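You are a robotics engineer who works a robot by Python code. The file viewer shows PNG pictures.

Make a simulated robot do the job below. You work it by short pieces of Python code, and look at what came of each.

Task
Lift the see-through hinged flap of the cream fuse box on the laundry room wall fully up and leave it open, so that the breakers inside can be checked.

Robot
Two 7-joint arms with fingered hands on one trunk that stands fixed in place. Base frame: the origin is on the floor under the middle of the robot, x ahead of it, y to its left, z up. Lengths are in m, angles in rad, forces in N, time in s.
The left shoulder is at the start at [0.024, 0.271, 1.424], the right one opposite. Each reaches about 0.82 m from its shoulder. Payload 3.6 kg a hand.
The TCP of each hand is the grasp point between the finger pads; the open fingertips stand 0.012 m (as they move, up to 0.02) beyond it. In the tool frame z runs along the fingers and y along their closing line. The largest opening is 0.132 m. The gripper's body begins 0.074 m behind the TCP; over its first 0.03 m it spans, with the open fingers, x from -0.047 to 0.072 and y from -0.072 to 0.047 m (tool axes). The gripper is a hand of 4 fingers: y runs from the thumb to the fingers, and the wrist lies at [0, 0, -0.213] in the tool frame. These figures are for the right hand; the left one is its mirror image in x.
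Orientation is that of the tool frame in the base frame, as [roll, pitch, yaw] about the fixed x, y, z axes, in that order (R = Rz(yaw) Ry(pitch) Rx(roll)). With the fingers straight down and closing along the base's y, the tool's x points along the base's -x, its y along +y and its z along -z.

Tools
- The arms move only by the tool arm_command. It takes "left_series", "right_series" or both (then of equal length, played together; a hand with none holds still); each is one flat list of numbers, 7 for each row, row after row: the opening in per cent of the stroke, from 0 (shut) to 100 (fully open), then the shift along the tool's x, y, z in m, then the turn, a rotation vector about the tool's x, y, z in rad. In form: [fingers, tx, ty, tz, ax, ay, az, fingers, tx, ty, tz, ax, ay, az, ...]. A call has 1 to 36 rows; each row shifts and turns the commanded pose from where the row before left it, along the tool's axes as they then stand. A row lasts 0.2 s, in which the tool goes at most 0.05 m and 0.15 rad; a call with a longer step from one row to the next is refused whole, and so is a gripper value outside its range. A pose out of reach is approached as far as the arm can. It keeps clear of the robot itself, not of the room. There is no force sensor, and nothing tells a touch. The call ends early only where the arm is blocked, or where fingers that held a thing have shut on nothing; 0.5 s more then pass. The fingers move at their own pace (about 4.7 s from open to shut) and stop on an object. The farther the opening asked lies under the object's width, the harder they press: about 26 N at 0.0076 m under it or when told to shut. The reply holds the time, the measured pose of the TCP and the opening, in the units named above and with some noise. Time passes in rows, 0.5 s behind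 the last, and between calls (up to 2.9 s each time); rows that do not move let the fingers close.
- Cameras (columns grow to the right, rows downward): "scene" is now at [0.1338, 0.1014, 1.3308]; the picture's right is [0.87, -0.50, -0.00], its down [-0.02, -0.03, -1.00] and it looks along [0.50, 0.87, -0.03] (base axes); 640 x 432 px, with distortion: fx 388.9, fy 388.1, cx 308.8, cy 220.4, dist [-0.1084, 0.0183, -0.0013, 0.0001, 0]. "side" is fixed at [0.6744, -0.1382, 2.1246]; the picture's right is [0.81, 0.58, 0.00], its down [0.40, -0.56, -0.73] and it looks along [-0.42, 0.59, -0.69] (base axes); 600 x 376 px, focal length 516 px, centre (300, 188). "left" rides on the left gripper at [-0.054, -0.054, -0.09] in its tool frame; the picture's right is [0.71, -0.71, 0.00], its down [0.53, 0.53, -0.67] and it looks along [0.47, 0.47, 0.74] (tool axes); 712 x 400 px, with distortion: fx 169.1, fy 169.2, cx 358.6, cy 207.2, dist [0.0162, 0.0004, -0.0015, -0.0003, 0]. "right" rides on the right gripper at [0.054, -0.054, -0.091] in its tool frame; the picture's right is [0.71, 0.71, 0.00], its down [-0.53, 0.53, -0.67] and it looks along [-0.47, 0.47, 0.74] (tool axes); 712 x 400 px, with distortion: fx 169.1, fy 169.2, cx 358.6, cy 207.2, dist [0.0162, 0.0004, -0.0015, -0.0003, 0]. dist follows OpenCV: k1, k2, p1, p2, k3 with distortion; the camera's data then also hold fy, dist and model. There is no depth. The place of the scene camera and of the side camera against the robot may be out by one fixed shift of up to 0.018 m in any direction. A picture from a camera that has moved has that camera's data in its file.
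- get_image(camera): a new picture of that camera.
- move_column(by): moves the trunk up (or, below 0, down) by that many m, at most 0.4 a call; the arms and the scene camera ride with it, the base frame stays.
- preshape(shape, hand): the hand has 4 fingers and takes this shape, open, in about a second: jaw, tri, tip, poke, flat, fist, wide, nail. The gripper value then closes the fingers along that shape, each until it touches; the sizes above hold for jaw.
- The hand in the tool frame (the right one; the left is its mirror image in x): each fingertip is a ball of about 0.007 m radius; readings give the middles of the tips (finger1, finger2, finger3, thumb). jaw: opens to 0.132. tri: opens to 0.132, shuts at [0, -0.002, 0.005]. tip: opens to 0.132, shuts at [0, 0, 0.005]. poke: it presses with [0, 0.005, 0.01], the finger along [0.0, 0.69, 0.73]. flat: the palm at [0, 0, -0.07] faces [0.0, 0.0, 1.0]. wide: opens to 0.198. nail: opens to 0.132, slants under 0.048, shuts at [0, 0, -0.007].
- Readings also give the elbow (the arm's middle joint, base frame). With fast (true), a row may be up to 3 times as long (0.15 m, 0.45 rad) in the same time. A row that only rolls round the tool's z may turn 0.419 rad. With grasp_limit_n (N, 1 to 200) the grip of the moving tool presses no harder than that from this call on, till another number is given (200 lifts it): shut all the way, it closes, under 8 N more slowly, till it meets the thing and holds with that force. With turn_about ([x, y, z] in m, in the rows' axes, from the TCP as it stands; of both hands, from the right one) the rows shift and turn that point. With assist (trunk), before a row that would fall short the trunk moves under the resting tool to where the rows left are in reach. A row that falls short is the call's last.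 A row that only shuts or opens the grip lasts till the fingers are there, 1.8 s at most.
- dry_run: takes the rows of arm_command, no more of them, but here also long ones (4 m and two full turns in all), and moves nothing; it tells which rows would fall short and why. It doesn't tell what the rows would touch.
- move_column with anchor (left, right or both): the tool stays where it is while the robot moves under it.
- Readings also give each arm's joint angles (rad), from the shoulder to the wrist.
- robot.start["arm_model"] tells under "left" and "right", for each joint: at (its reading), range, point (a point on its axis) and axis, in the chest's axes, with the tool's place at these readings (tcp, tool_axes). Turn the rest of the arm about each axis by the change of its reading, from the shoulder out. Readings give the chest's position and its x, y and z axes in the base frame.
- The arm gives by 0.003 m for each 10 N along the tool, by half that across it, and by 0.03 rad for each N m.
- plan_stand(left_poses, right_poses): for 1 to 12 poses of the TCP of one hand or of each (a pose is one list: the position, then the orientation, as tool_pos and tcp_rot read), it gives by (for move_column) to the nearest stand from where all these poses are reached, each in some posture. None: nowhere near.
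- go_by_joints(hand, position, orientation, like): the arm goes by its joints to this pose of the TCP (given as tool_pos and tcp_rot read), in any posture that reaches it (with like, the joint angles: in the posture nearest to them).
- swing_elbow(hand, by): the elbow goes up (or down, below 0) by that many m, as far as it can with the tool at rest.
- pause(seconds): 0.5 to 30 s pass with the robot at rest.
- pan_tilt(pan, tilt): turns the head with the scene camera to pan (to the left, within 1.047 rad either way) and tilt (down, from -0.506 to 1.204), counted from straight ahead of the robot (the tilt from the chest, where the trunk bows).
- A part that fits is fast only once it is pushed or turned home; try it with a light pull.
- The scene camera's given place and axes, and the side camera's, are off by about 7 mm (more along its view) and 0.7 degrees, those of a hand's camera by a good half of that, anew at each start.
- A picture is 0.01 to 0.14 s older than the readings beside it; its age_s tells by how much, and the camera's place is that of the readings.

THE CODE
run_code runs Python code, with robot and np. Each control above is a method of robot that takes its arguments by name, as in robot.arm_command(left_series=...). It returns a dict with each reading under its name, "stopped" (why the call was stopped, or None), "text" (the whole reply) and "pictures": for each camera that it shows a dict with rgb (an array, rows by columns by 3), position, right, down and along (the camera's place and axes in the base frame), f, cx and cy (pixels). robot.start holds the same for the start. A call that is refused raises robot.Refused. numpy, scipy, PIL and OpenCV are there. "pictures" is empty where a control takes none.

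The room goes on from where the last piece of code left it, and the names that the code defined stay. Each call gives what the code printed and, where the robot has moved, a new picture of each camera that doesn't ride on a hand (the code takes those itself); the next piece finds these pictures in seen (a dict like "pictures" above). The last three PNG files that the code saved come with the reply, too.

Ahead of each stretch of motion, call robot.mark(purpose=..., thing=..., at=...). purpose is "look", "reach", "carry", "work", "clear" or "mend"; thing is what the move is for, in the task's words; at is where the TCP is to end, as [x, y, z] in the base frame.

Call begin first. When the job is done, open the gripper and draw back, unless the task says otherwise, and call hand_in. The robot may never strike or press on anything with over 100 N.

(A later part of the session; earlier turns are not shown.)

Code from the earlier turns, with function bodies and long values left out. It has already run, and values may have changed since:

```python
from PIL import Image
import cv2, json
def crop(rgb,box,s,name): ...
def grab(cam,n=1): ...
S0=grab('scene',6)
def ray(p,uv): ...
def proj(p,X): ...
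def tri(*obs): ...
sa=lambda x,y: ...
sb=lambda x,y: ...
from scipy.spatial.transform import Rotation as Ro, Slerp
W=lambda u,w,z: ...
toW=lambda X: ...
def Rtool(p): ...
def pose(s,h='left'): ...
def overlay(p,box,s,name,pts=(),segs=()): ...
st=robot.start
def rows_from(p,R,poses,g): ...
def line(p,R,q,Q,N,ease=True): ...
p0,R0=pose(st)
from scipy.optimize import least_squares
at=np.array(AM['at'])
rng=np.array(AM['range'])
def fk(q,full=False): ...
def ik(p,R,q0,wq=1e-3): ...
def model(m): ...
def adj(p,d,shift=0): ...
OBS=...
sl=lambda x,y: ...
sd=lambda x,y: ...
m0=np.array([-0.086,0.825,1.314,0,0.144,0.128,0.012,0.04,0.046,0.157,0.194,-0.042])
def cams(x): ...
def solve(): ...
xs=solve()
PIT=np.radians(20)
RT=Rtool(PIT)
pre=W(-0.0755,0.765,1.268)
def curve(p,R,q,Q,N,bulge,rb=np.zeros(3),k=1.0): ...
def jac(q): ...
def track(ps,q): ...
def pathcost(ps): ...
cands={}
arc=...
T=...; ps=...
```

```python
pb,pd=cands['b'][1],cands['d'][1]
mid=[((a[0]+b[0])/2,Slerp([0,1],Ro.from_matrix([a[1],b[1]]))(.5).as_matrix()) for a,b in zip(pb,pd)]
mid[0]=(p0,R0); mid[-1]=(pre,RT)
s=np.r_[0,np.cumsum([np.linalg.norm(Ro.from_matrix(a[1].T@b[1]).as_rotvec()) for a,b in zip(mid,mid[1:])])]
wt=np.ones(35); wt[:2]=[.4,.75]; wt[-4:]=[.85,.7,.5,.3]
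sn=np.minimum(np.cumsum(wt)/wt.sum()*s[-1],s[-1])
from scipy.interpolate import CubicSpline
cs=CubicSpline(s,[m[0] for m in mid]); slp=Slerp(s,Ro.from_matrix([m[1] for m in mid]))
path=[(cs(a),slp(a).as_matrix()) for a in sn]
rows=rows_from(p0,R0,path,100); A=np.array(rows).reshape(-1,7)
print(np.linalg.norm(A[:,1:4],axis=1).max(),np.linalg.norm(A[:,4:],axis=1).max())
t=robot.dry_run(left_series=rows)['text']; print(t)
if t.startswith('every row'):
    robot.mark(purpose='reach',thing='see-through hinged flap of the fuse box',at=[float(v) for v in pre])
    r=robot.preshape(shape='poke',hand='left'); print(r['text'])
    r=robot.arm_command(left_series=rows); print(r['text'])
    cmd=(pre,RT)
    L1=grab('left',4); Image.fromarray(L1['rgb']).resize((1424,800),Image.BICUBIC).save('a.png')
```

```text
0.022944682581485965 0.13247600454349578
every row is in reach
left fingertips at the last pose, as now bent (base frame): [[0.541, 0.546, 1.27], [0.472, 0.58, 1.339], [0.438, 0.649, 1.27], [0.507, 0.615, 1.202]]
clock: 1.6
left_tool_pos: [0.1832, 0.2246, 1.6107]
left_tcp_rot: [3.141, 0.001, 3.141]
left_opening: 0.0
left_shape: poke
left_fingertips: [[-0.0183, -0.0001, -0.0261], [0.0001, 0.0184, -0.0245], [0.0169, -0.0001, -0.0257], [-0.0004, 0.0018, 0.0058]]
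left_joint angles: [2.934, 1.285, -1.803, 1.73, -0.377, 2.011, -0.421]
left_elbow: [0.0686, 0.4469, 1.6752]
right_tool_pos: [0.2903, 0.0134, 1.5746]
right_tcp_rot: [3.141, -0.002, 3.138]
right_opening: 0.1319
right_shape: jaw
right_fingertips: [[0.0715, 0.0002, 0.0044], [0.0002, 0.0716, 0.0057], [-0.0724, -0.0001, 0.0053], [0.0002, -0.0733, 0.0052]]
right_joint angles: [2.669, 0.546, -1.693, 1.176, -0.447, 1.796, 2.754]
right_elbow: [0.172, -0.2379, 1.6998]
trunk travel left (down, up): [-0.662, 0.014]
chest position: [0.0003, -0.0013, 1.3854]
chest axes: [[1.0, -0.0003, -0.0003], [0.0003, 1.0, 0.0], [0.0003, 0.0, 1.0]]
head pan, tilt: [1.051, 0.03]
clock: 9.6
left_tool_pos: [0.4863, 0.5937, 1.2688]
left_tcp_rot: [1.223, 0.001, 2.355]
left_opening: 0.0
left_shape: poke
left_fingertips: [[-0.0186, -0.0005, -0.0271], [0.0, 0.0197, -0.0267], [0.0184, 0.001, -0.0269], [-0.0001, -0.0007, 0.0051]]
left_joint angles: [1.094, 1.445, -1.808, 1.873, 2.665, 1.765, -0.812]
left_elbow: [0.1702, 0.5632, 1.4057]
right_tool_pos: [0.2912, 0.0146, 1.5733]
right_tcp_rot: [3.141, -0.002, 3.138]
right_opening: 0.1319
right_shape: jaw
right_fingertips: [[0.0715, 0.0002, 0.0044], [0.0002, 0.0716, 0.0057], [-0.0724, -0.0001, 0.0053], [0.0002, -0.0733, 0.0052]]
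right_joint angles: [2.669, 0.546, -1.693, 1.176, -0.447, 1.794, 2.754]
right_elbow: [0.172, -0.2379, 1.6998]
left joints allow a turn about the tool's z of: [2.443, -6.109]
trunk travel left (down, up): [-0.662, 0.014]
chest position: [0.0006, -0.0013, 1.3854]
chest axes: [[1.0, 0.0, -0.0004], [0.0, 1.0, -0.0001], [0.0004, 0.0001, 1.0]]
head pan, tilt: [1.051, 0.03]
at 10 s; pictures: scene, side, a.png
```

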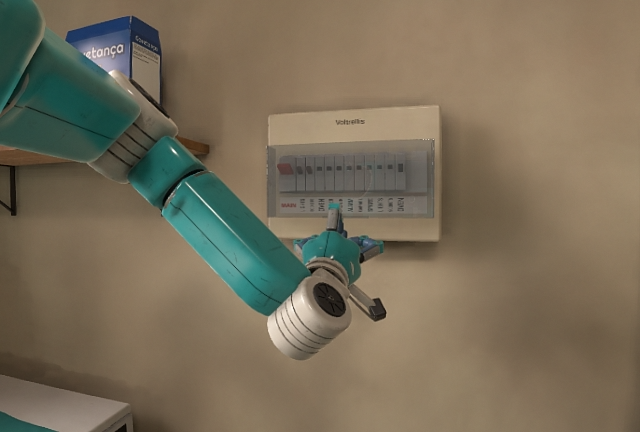

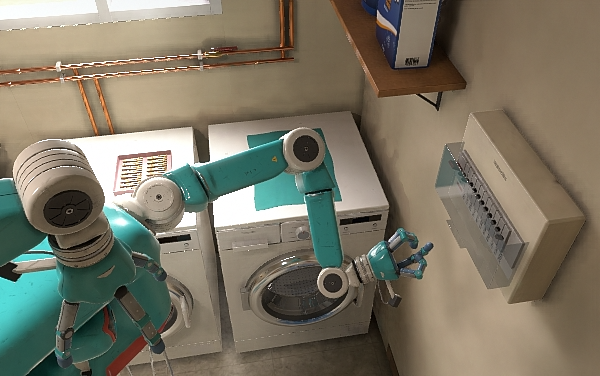

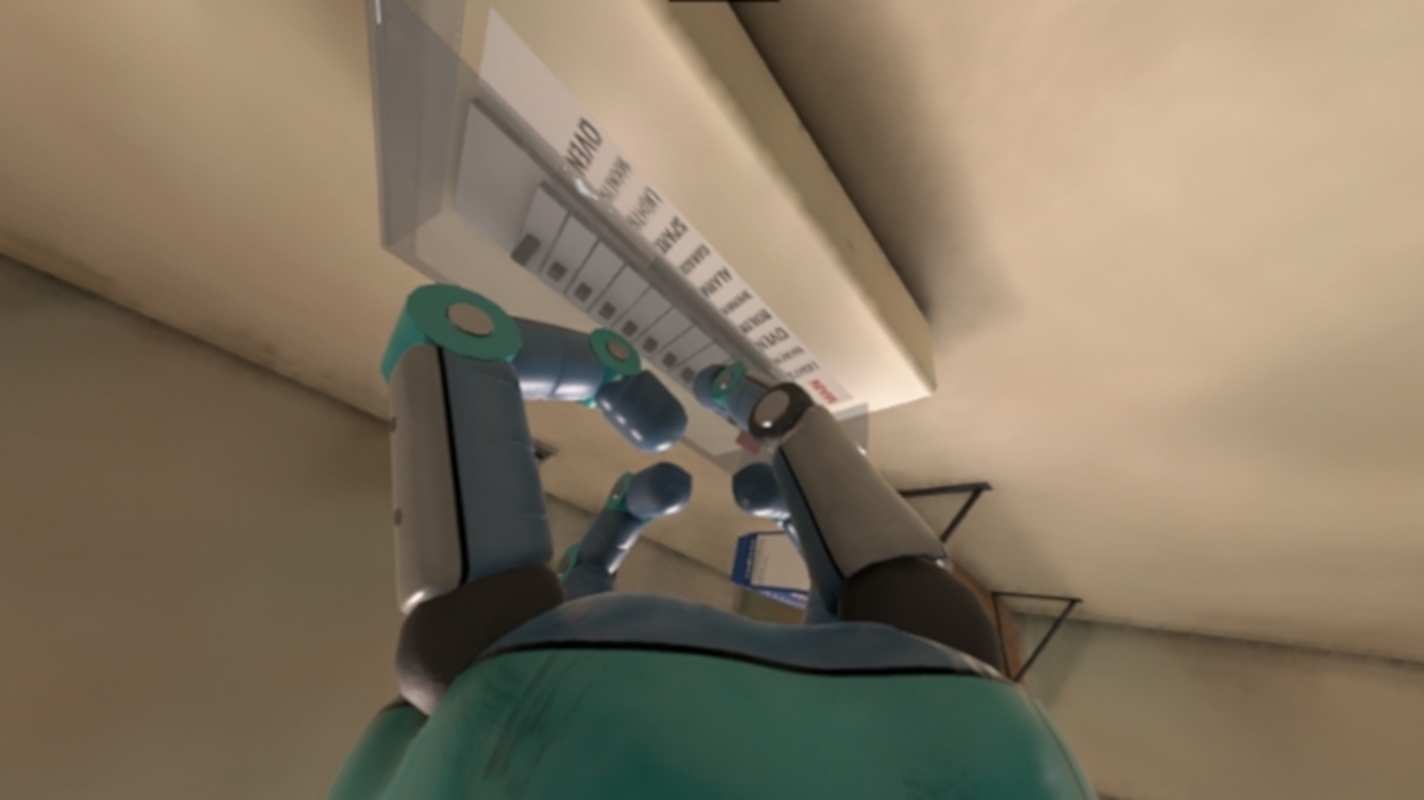

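```python
def segs_of(M):
    return [(M[a],M[b]) for a,b in [('boxTL','boxTR'),('boxTR','boxBR'),('boxBR','boxBL'),('boxBL','boxTL'),('flapTL','flapTR'),('flapTR','flapBR'),('flapBR','flapBL'),('flapBL','flapTL'),('lipL','lipR'),('flapTL','chTL'),('flapTR','chTR'),('flapBR','chBR'),('flapBL','chBL'),('chTL','chBL'),('chTR','chBR')]]
D1=grab('side',4); S1=grab('scene',4)
M=model(xs[:12]);C=cams(xs)
p1,R1=pose(r); tips1=[p1+R1@np.array(t) for t in r['left_fingertips']]
overlay(adj(L1,*C['left']),(170,0,490,260),4,'a.png',tips1,segs_of(M))
overlay(L1,(170,0,490,260),4,'b.png')
overlay(adj(D1,*C['side']),(350,100,600,320),5,'c.png',tips1,segs_of(M))
```

```text
at 10 s; pictures: a.png, b.png, c.png
```

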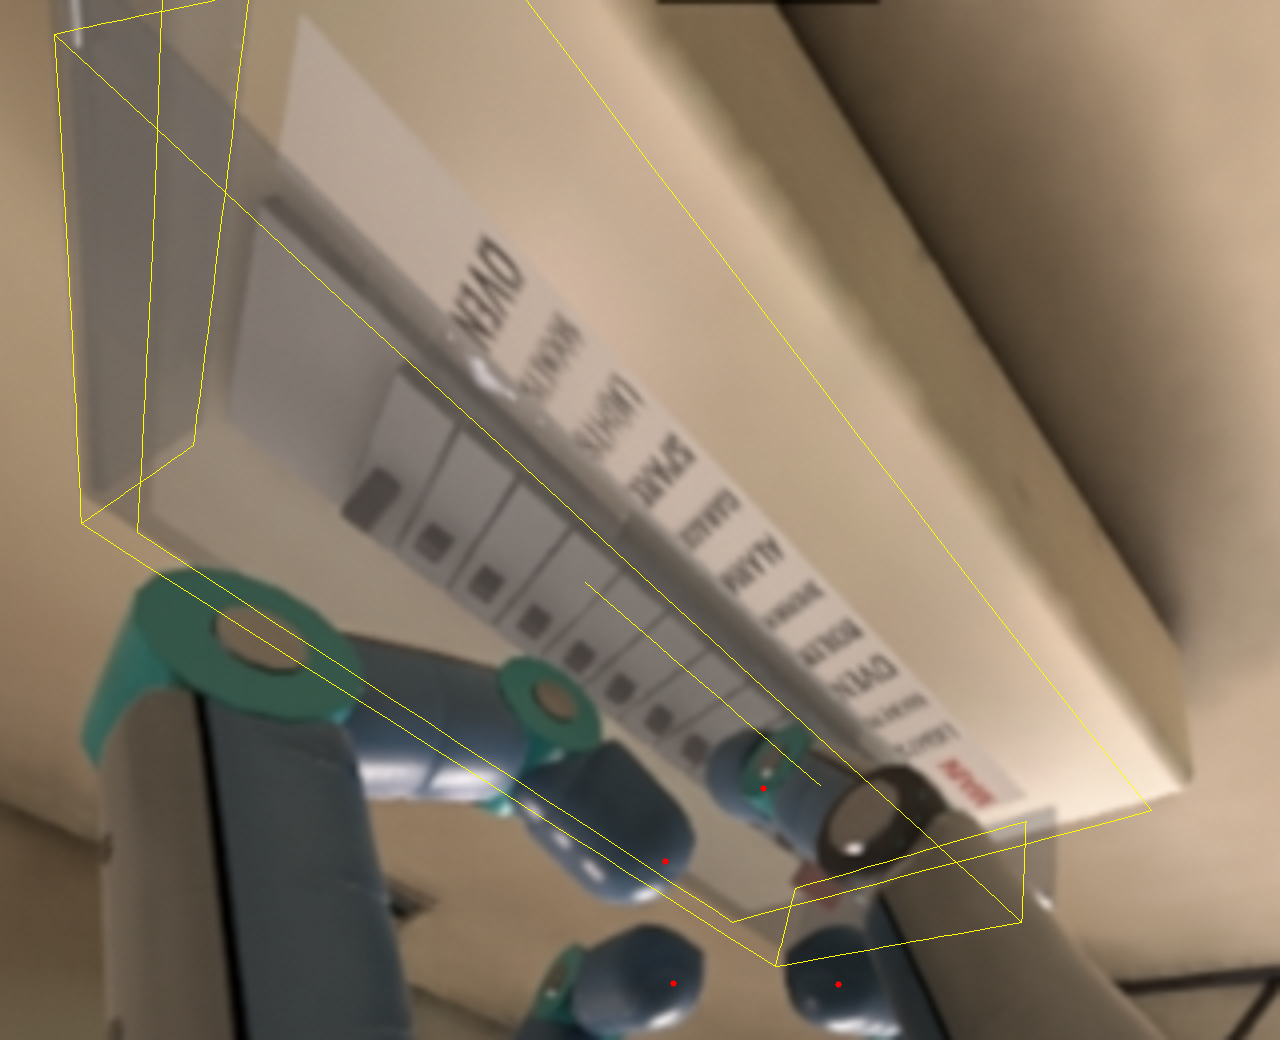

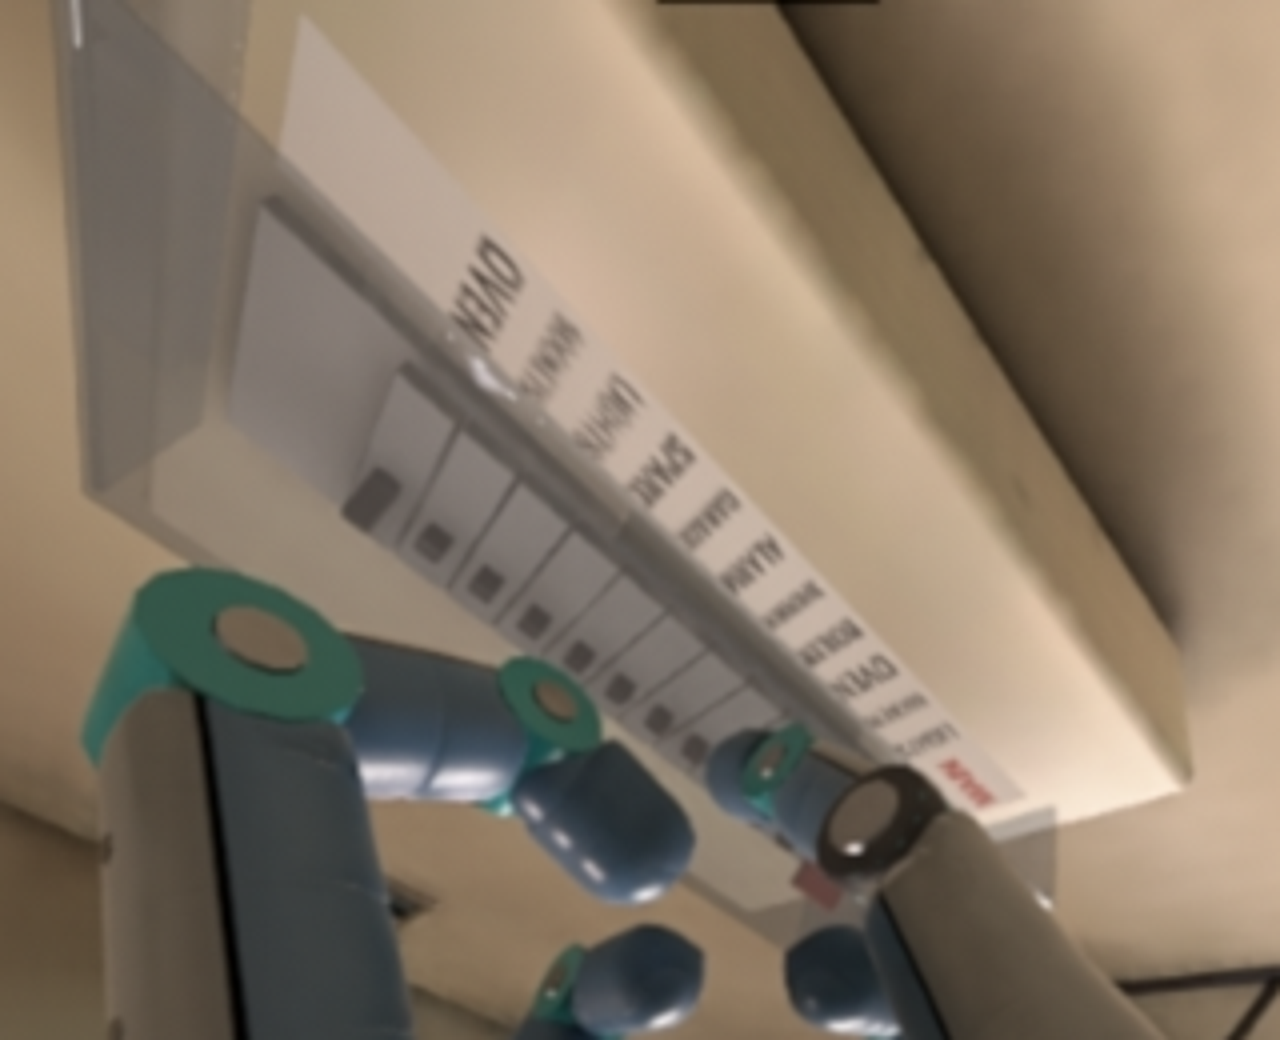

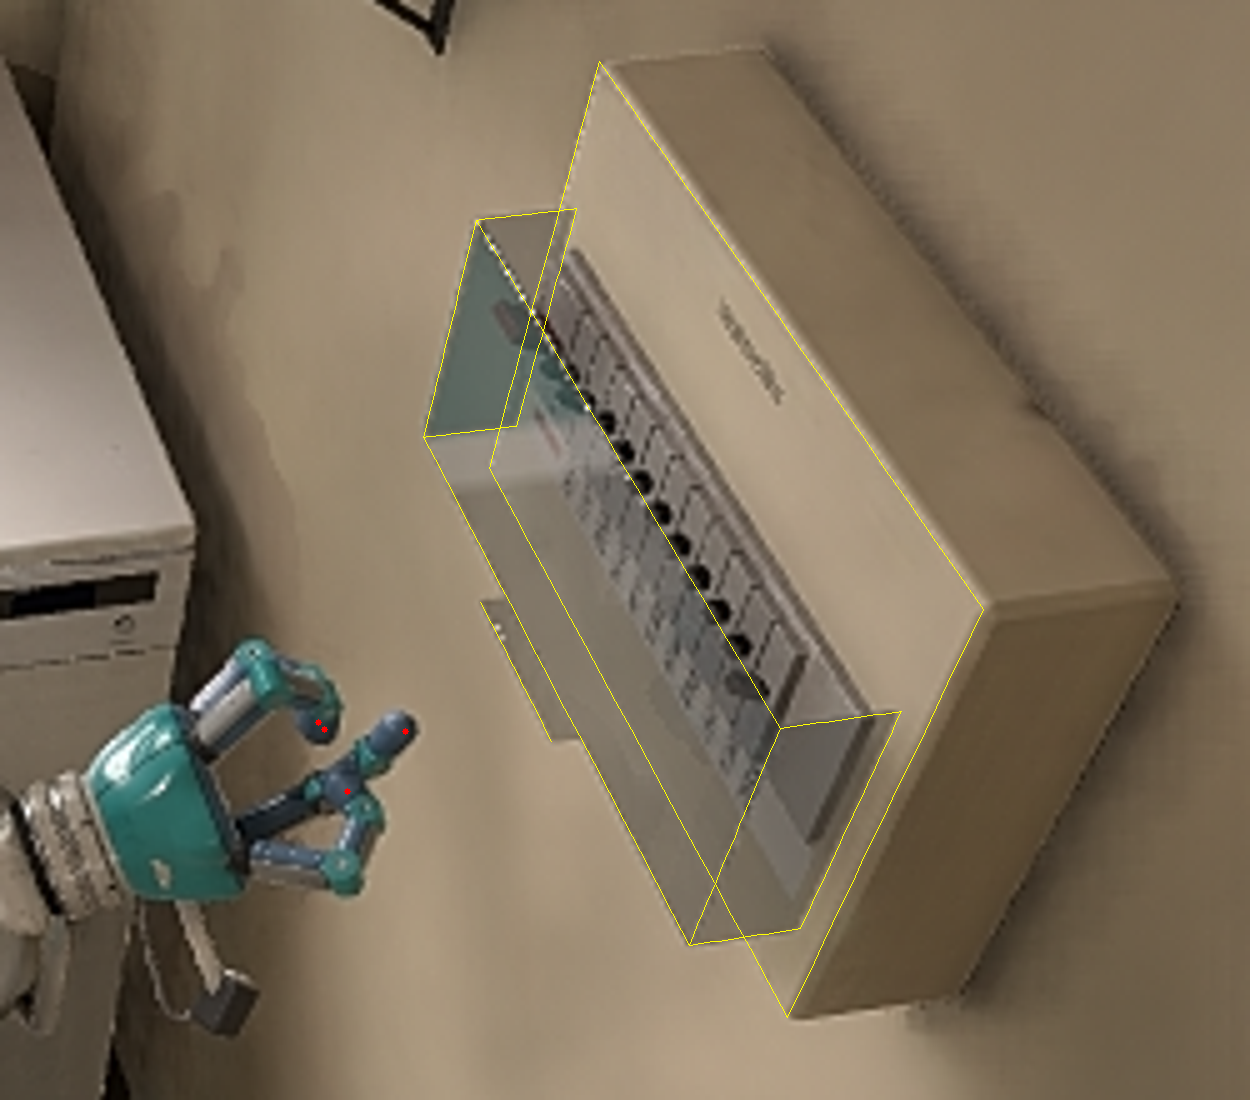

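```python
s1=lambda x,y:(170+x/4-.5,y/4-.5)
for k,uv in {'flapTR':(85,495),'chTR':(203,422),'boxTR':(153,510),'boxTL':(752,912),'boxBL':(1190,785),'chBL':(1056,806),'flapBL':(1056,910)}.items(): OBS.append(('left',L1,k,s1(*uv),.7))
for t,uv in zip(tips1,[(645,850),(660,975),(828,975),(748,775)]): OBS.append(('left',L1,t,s1(*uv),2.5))
s2=lambda x,y:(350+x/5-.5,100+y/5-.5)
for i,uv in [(3,(399,728)),(0,(347,785)),(1,(319,727))]: OBS.append(('side',D1,tips1[i],s2(*uv),1.0))
LIN=[('left',L1,('flapBL','flapBR'),s1(*uv),.8) for uv in [(120,0),(278,155),(640,510)]]
def solve():
    def res(x):
        M=model(x[:12]);C=cams(x);r=[]
        for c,p,k,uv,s in OBS:
            X=M[k] if isinstance(k,str) else k
            r+=list((proj(adj(p,*C[c]),X)[0]-uv)/s)
        for c,p,(a,b),uv,s in LIN:
            o,d=ray(adj(p,*C[c]),uv); nn=np.cross(M[a]-o,M[b]-o); r.append(d@nn/np.linalg.norm(nn)*p['f']/s)
        sg=np.r_[[.004,.004,.006,.008,.008,.008]*2,[.0025]*3,[.005]*3,[.008]*3]
        return np.r_[r,x[12:]/sg]
    s=least_squares(res,np.r_[m0,np.zeros(21)],x_scale=0.01); cov=np.linalg.inv(s.jac.T@s.jac)
    print('model',s.x[:12],'\nsd',np.sqrt(np.diag(cov))[:4],'\ncams',s.x[12:],'\ncost',s.cost,len(s.fun),np.abs(s.fun).max()); return s.x
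xs=solve(); M=model(xs[:12]);C=cams(xs)
overlay(adj(L1,*C['left']),(170,0,490,260),4,'a.png',tips1,segs_of(M))
overlay(adj(D1,*C['side']),(350,100,600,320),5,'c.png',tips1,segs_of(M))
print([toW(t) for t in tips1])
```

```text
model [-0.0807  0.8291  1.2925  0.0013  0.1439  0.1283  0.0126  0.0395  0.0463
  0.1567  0.1947 -0.0411] 
sd [0.0009 0.0007 0.001  0.0029] 
cams [ 0.0007  0.0044  0.0044 -0.0094  0.0092  0.004  -0.0013 -0.0005 -0.003
 -0.0031  0.0003  0.003   0.0007  0.0024  0.0035  0.0049 -0.0003 -0.0033
  0.0035 -0.0002 -0.0126] 
cost 34.461720115963004 120 2.4490041967889438
[array([-0.0574,  0.7383,  1.2591]), array([-0.076 ,  0.7319,  1.2782]), array([-0.0944,  0.7381,  1.2606]), array([-0.0758,  0.7687,  1.2699])]
at 10 s; pictures: a.png, c.png
```

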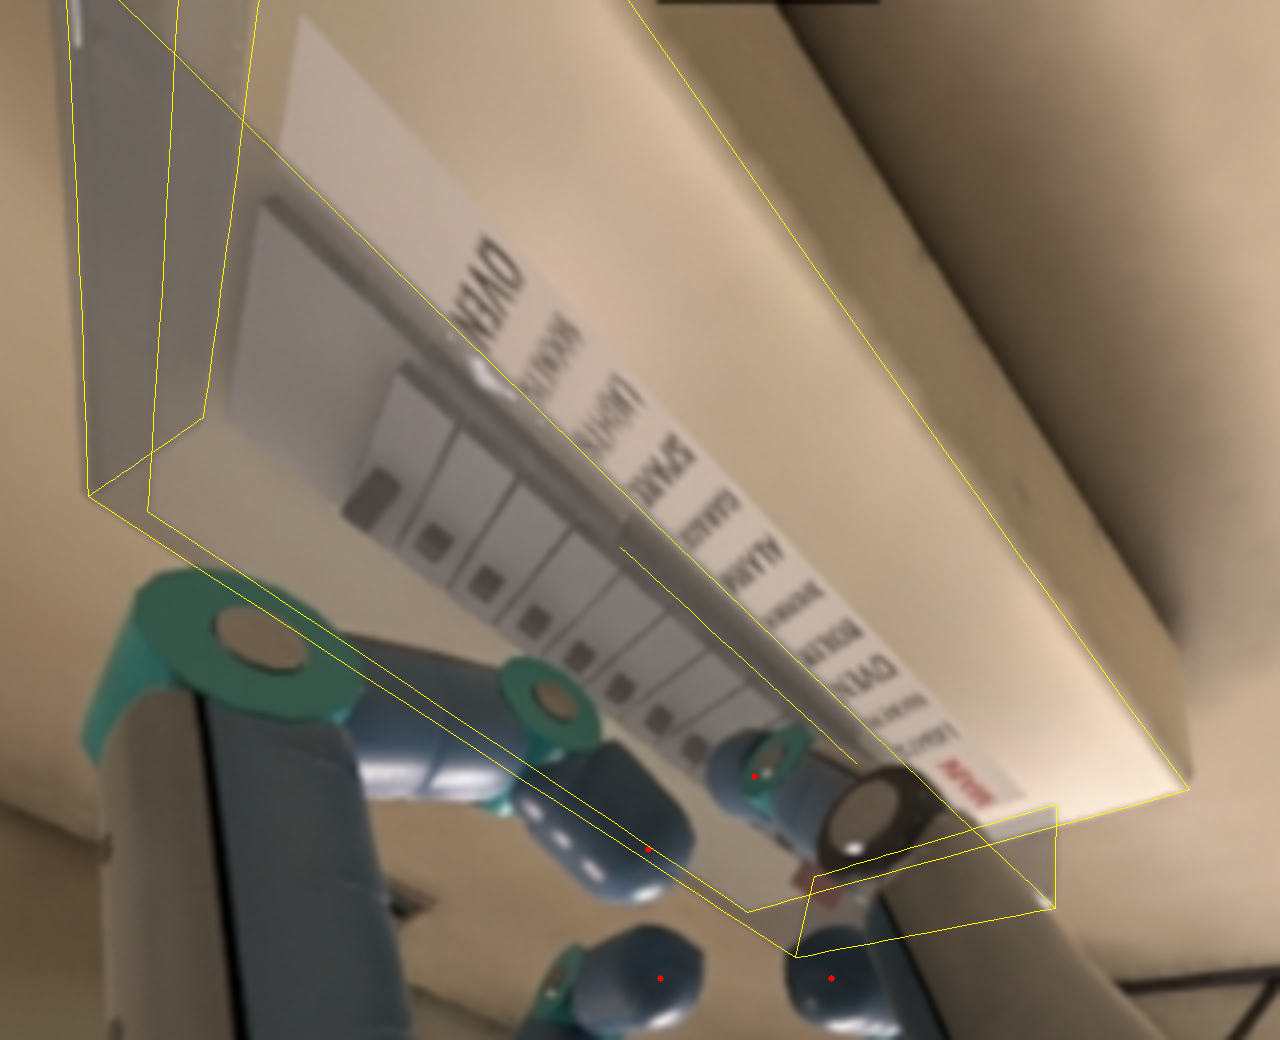

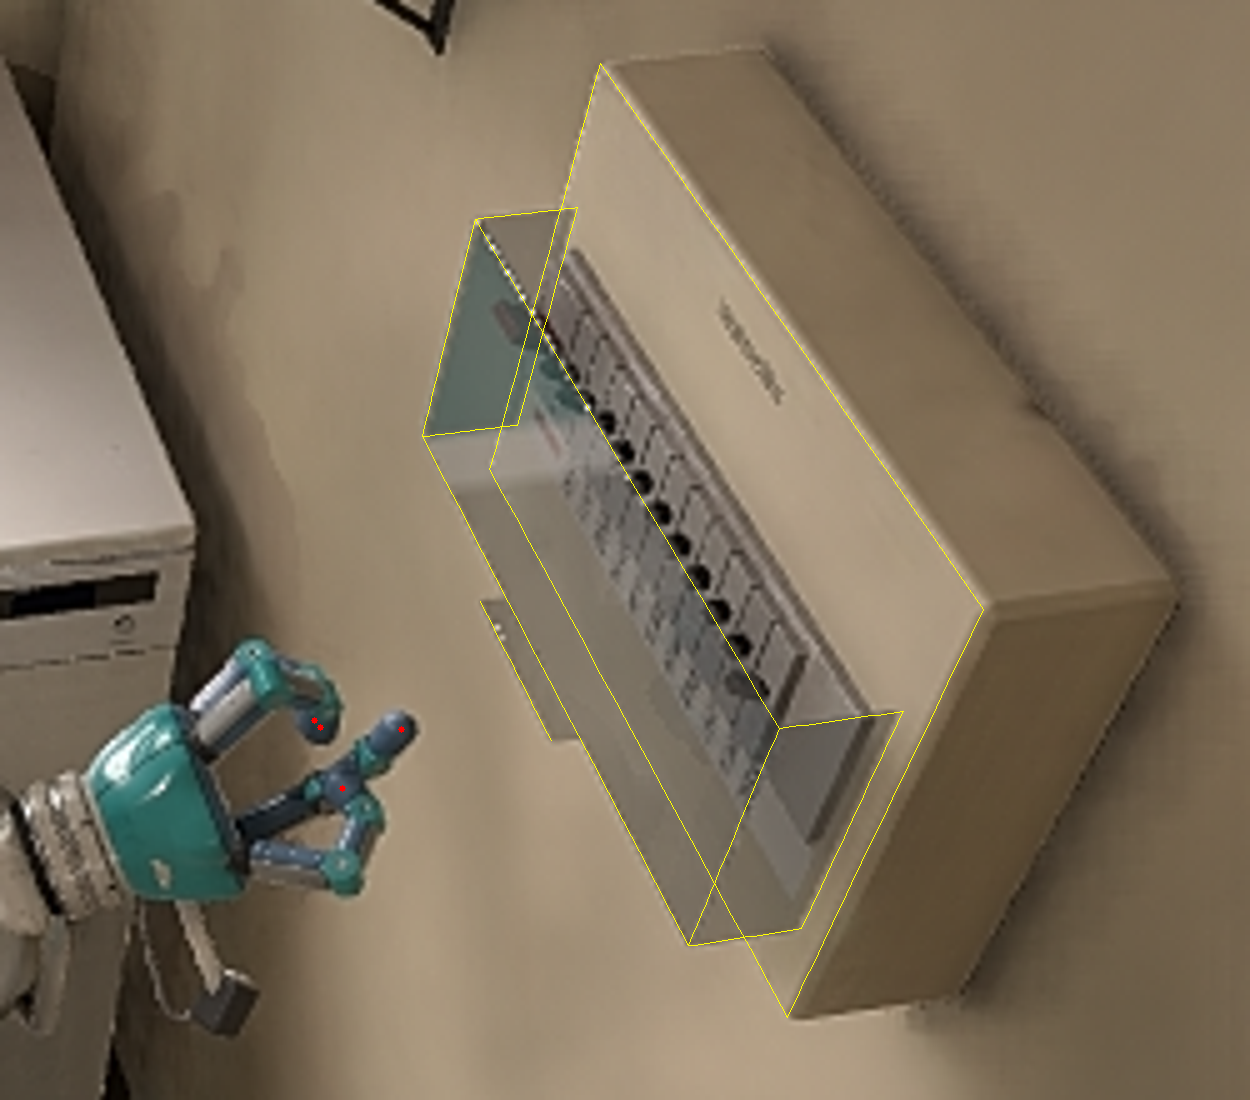

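```python
La=adj(L1,*C['left']);Da=adj(D1,*C['side'])
def onplane(p,uv,ax,val):
    o,d=ray(p,uv); o=R1.T@(o-p1); d=R1.T@d; return o+d*(val-o[ax])/d[ax]
for y in (-0.007,-0.009): print('f1 PIP',onplane(La,s1(260,640),1,y),'DIP',onplane(La,s1(553,700),1,y),'thumb PIP',onplane(La,s1(865,815),0,y),'DIP',onplane(La,s1(768,768),0,y))
print('side: f1 PIP',onplane(Da,s2(342,863),1,.008),'DIP',onplane(Da,s2(364,812),1,.008),'f2 PIP',onplane(Da,s2(268,683),0,0),'DIP',onplane(Da,s2(316,688),0,0))
U=-0.081
def tipPose(w,z,pdeg,u=None):
    R=Rtool(np.radians(pdeg)); return (W(U if u is None else u,w,z)-R@np.array([0,0,0.005]),R)
def arcpt(th,hw,hz,dl,off=0.0105):
    a,b=0.829+off-hw,1.2925+dl-hz; th=np.radians(th)
    return hw+a*np.cos(th)+b*np.sin(th),hz-a*np.sin(th)+b*np.cos(th)
for pd_ in (30,35,40,45):
  for hw in (0.83,0.873):
    ps=[tipPose(0.81,1.268,(20+pd_)/2),tipPose(0.843,1.28,pd_),tipPose(0.843,1.298,pd_)]+[tipPose(*arcpt(t,hw,1.421,0.005+0.015*min(1,t/90)),pd_) for t in range(0,171,15)]
    T=track(ps,np.array(r['left_joint angles']))
    print(pd_,hw,T[:,4].max().round(2),T[:,5].max().round(2),robot.dry_run(left_series=rows_from(*cmd,ps,100))['text'].split('\n')[0][:150])
```

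```text
f1 PIP [-0.0604 -0.007  -0.0397] DIP [-0.0384 -0.007  -0.0222] thumb PIP [-0.007  -0.0253 -0.0312] DIP [-0.007  -0.0105 -0.0083]
f1 PIP [-0.06   -0.009  -0.0419] DIP [-0.0389 -0.009  -0.0252] thumb PIP [-0.009  -0.0266 -0.0339] DIP [-0.009  -0.0124 -0.012 ]
side: f1 PIP [-0.0582  0.008  -0.0396] DIP [-0.0386  0.008  -0.0233] f2 PIP [ 0.      0.061  -0.0413] DIP [ 0.      0.0468 -0.0234]
30 0.83 2.74 1.86 every row is in reach
30 0.873 2.73 1.76 every row is in reach
35 0.83 2.64 1.91 every row is in reach
35 0.873 2.63 1.81 every row is in reach
40 0.83 2.57 1.96 every row is in reach
40 0.873 2.57 1.86 every row is in reach
45 0.83 2.55 1.99 every row is in reach
45 0.873 2.55 1.91 every row is in reach
at 10 s; pictures: scene, side
```

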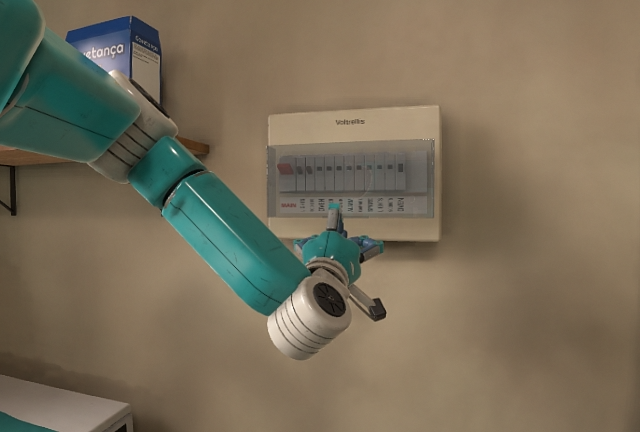

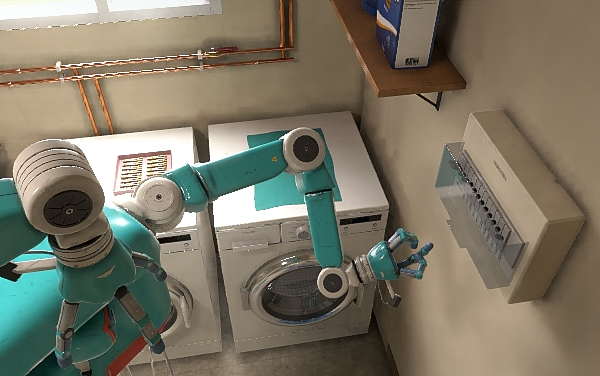

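```python
def go(ps):
    global cmd,r
    rows=rows_from(*cmd,ps,100)
    r=robot.arm_command(left_series=rows); cmd=ps[-1]
    p,R=pose(r); print('stopped',r['stopped'],'err',toW(p-cmd[0]),Ro.from_matrix(cmd[1].T@R).as_rotvec(),'q',r['left_joint angles'])
    print('thumb',toW(p+R@np.array(r['left_fingertips'][3])),r['left_fingertips'])
def look(M_=None):
    global Lc,Dc,Sc
    Lc=adj(grab('left',3),*C['left']);Dc=adj(grab('side',3),*C['side']);Sc=adj(grab('scene',3),*C['scene'])
    p,R=pose(r); tp=[p+R@np.array(t) for t in r['left_fingertips']]
    sg=segs_of(M_) if M_ else ()
    overlay(Lc,(120,0,520,300),3,'a.png',tp,sg); overlay(Dc,(350,70,600,320),5,'b.png',tp,sg); overlay(Sc,(230,50,480,270),5,'c.png',tp,sg)
B=np.array([[0.7697,1.2697],[0.83,1.270],[0.843,1.273],[0.841,1.2975]])
ps=[]
for t in np.arange(1,11)/10:
    w,z=(1-t)**3*B[0]+3*t*(1-t)**2*B[1]+3*t*t*(1-t)*B[2]+t**3*B[3]; a=min(1,t/.6); a=3*a*a-2*a**3
    ps.append(tipPose(w,z,20+20*a,-0.0755+(U+0.0755)*a))
robot.mark(purpose='reach',thing='lower edge of the see-through flap',at=[float(v) for v in ps[-1][0]])
go(ps); look(M)
```

```text
stopped None err [-0.0026 -0.0005  0.0002] [0.0013 0.0044 0.0037] q [0.949, 1.262, -1.644, 1.293, 2.414, 1.684, -0.658]
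thumb [-0.0835  0.841   1.2972] [[-0.0186, -0.0005, -0.0271], [0.0, 0.0197, -0.0267], [0.0184, 0.001, -0.0269], [-0.0001, -0.0007, 0.0051]]
at 12 s; pictures: scene, side, a.png, b.png, c.png
```

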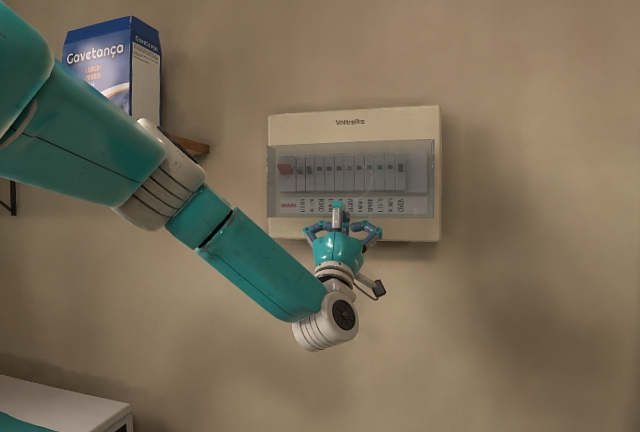

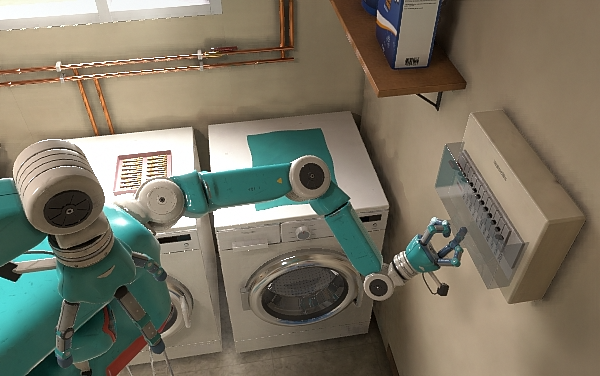

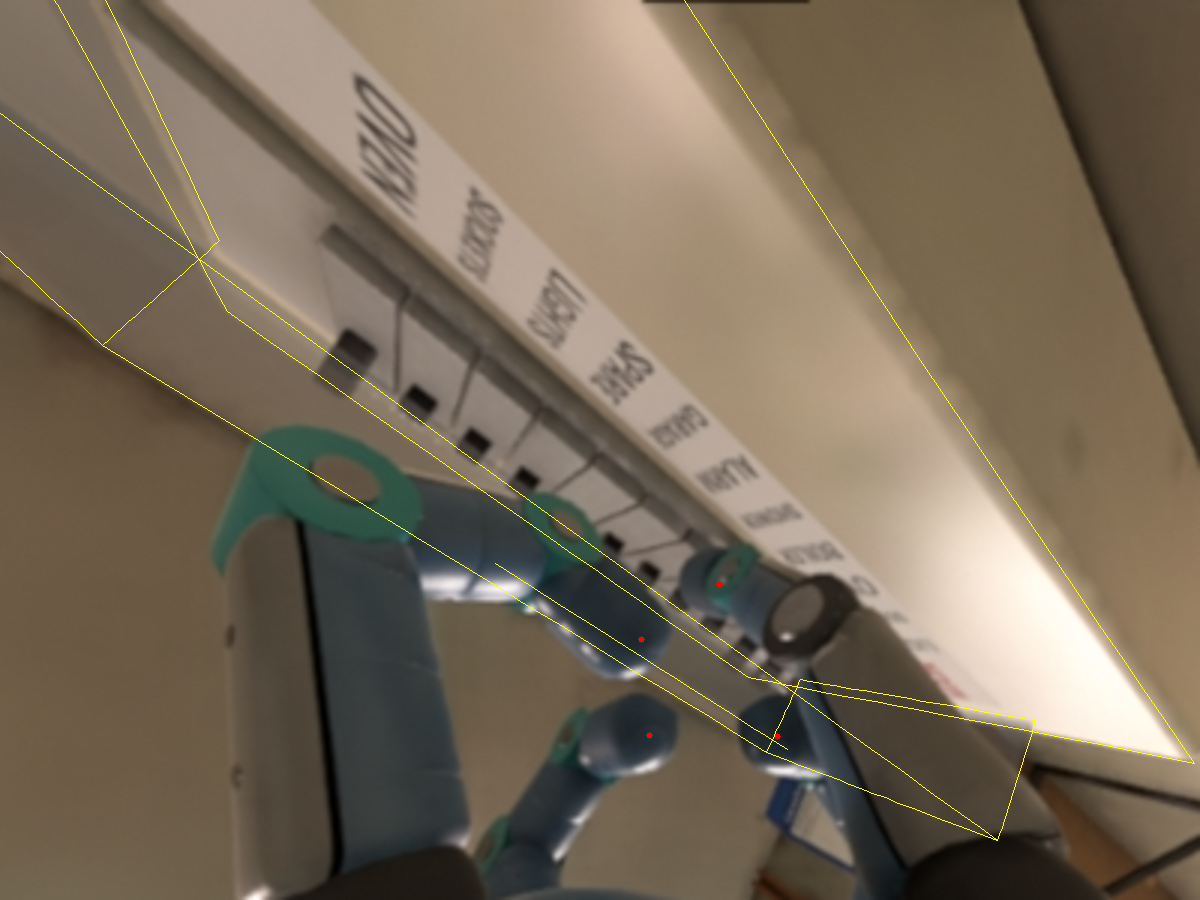

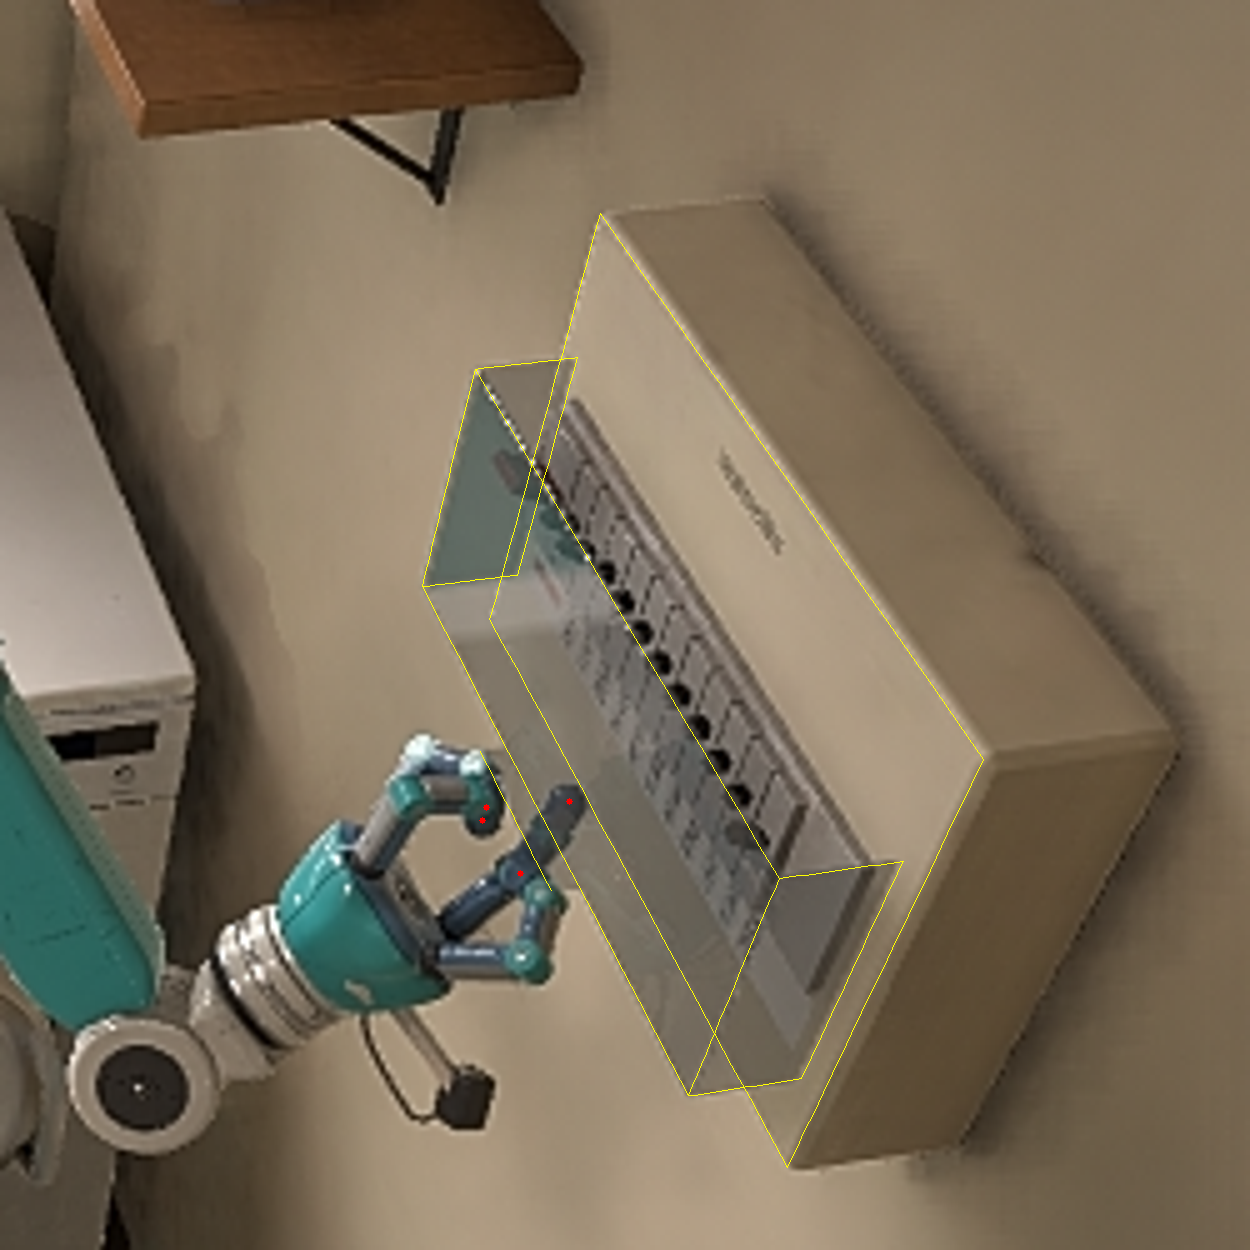

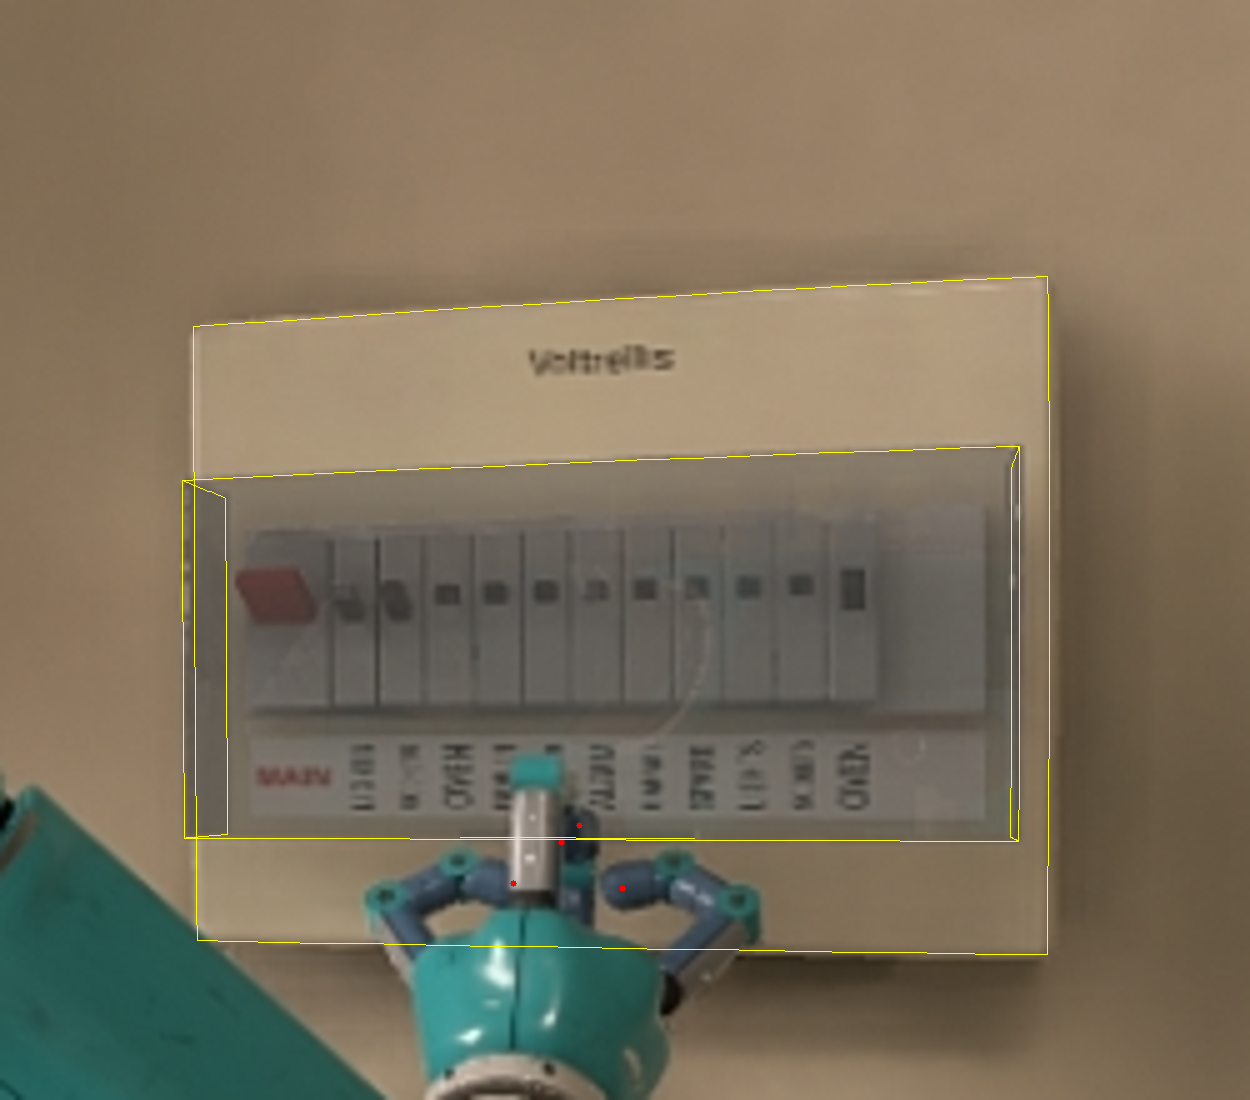

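```python
ps=[tipPose(0.841-0.026*t,1.2975+0.005*t*(0.6+0.4*t),40) for t in np.arange(1,7)/6]
robot.mark(purpose='work',thing='lift the see-through flap',at=[float(v) for v in ps[-1][0]])
go(ps); look(M)
```

```text
stopped None err [-0.0011  0.0001  0.0003] [0.0033 0.0029 0.0024] q [0.946, 1.312, -1.637, 1.44, 2.398, 1.752, -0.723]
thumb [-0.0819  0.816   1.3033] [[-0.0186, -0.0005, -0.0271], [0.0, 0.0197, -0.0267], [0.0184, 0.001, -0.0269], [-0.0002, -0.0002, 0.006]]
at 14 s; pictures: scene, side, a.png, b.png, c.png
```

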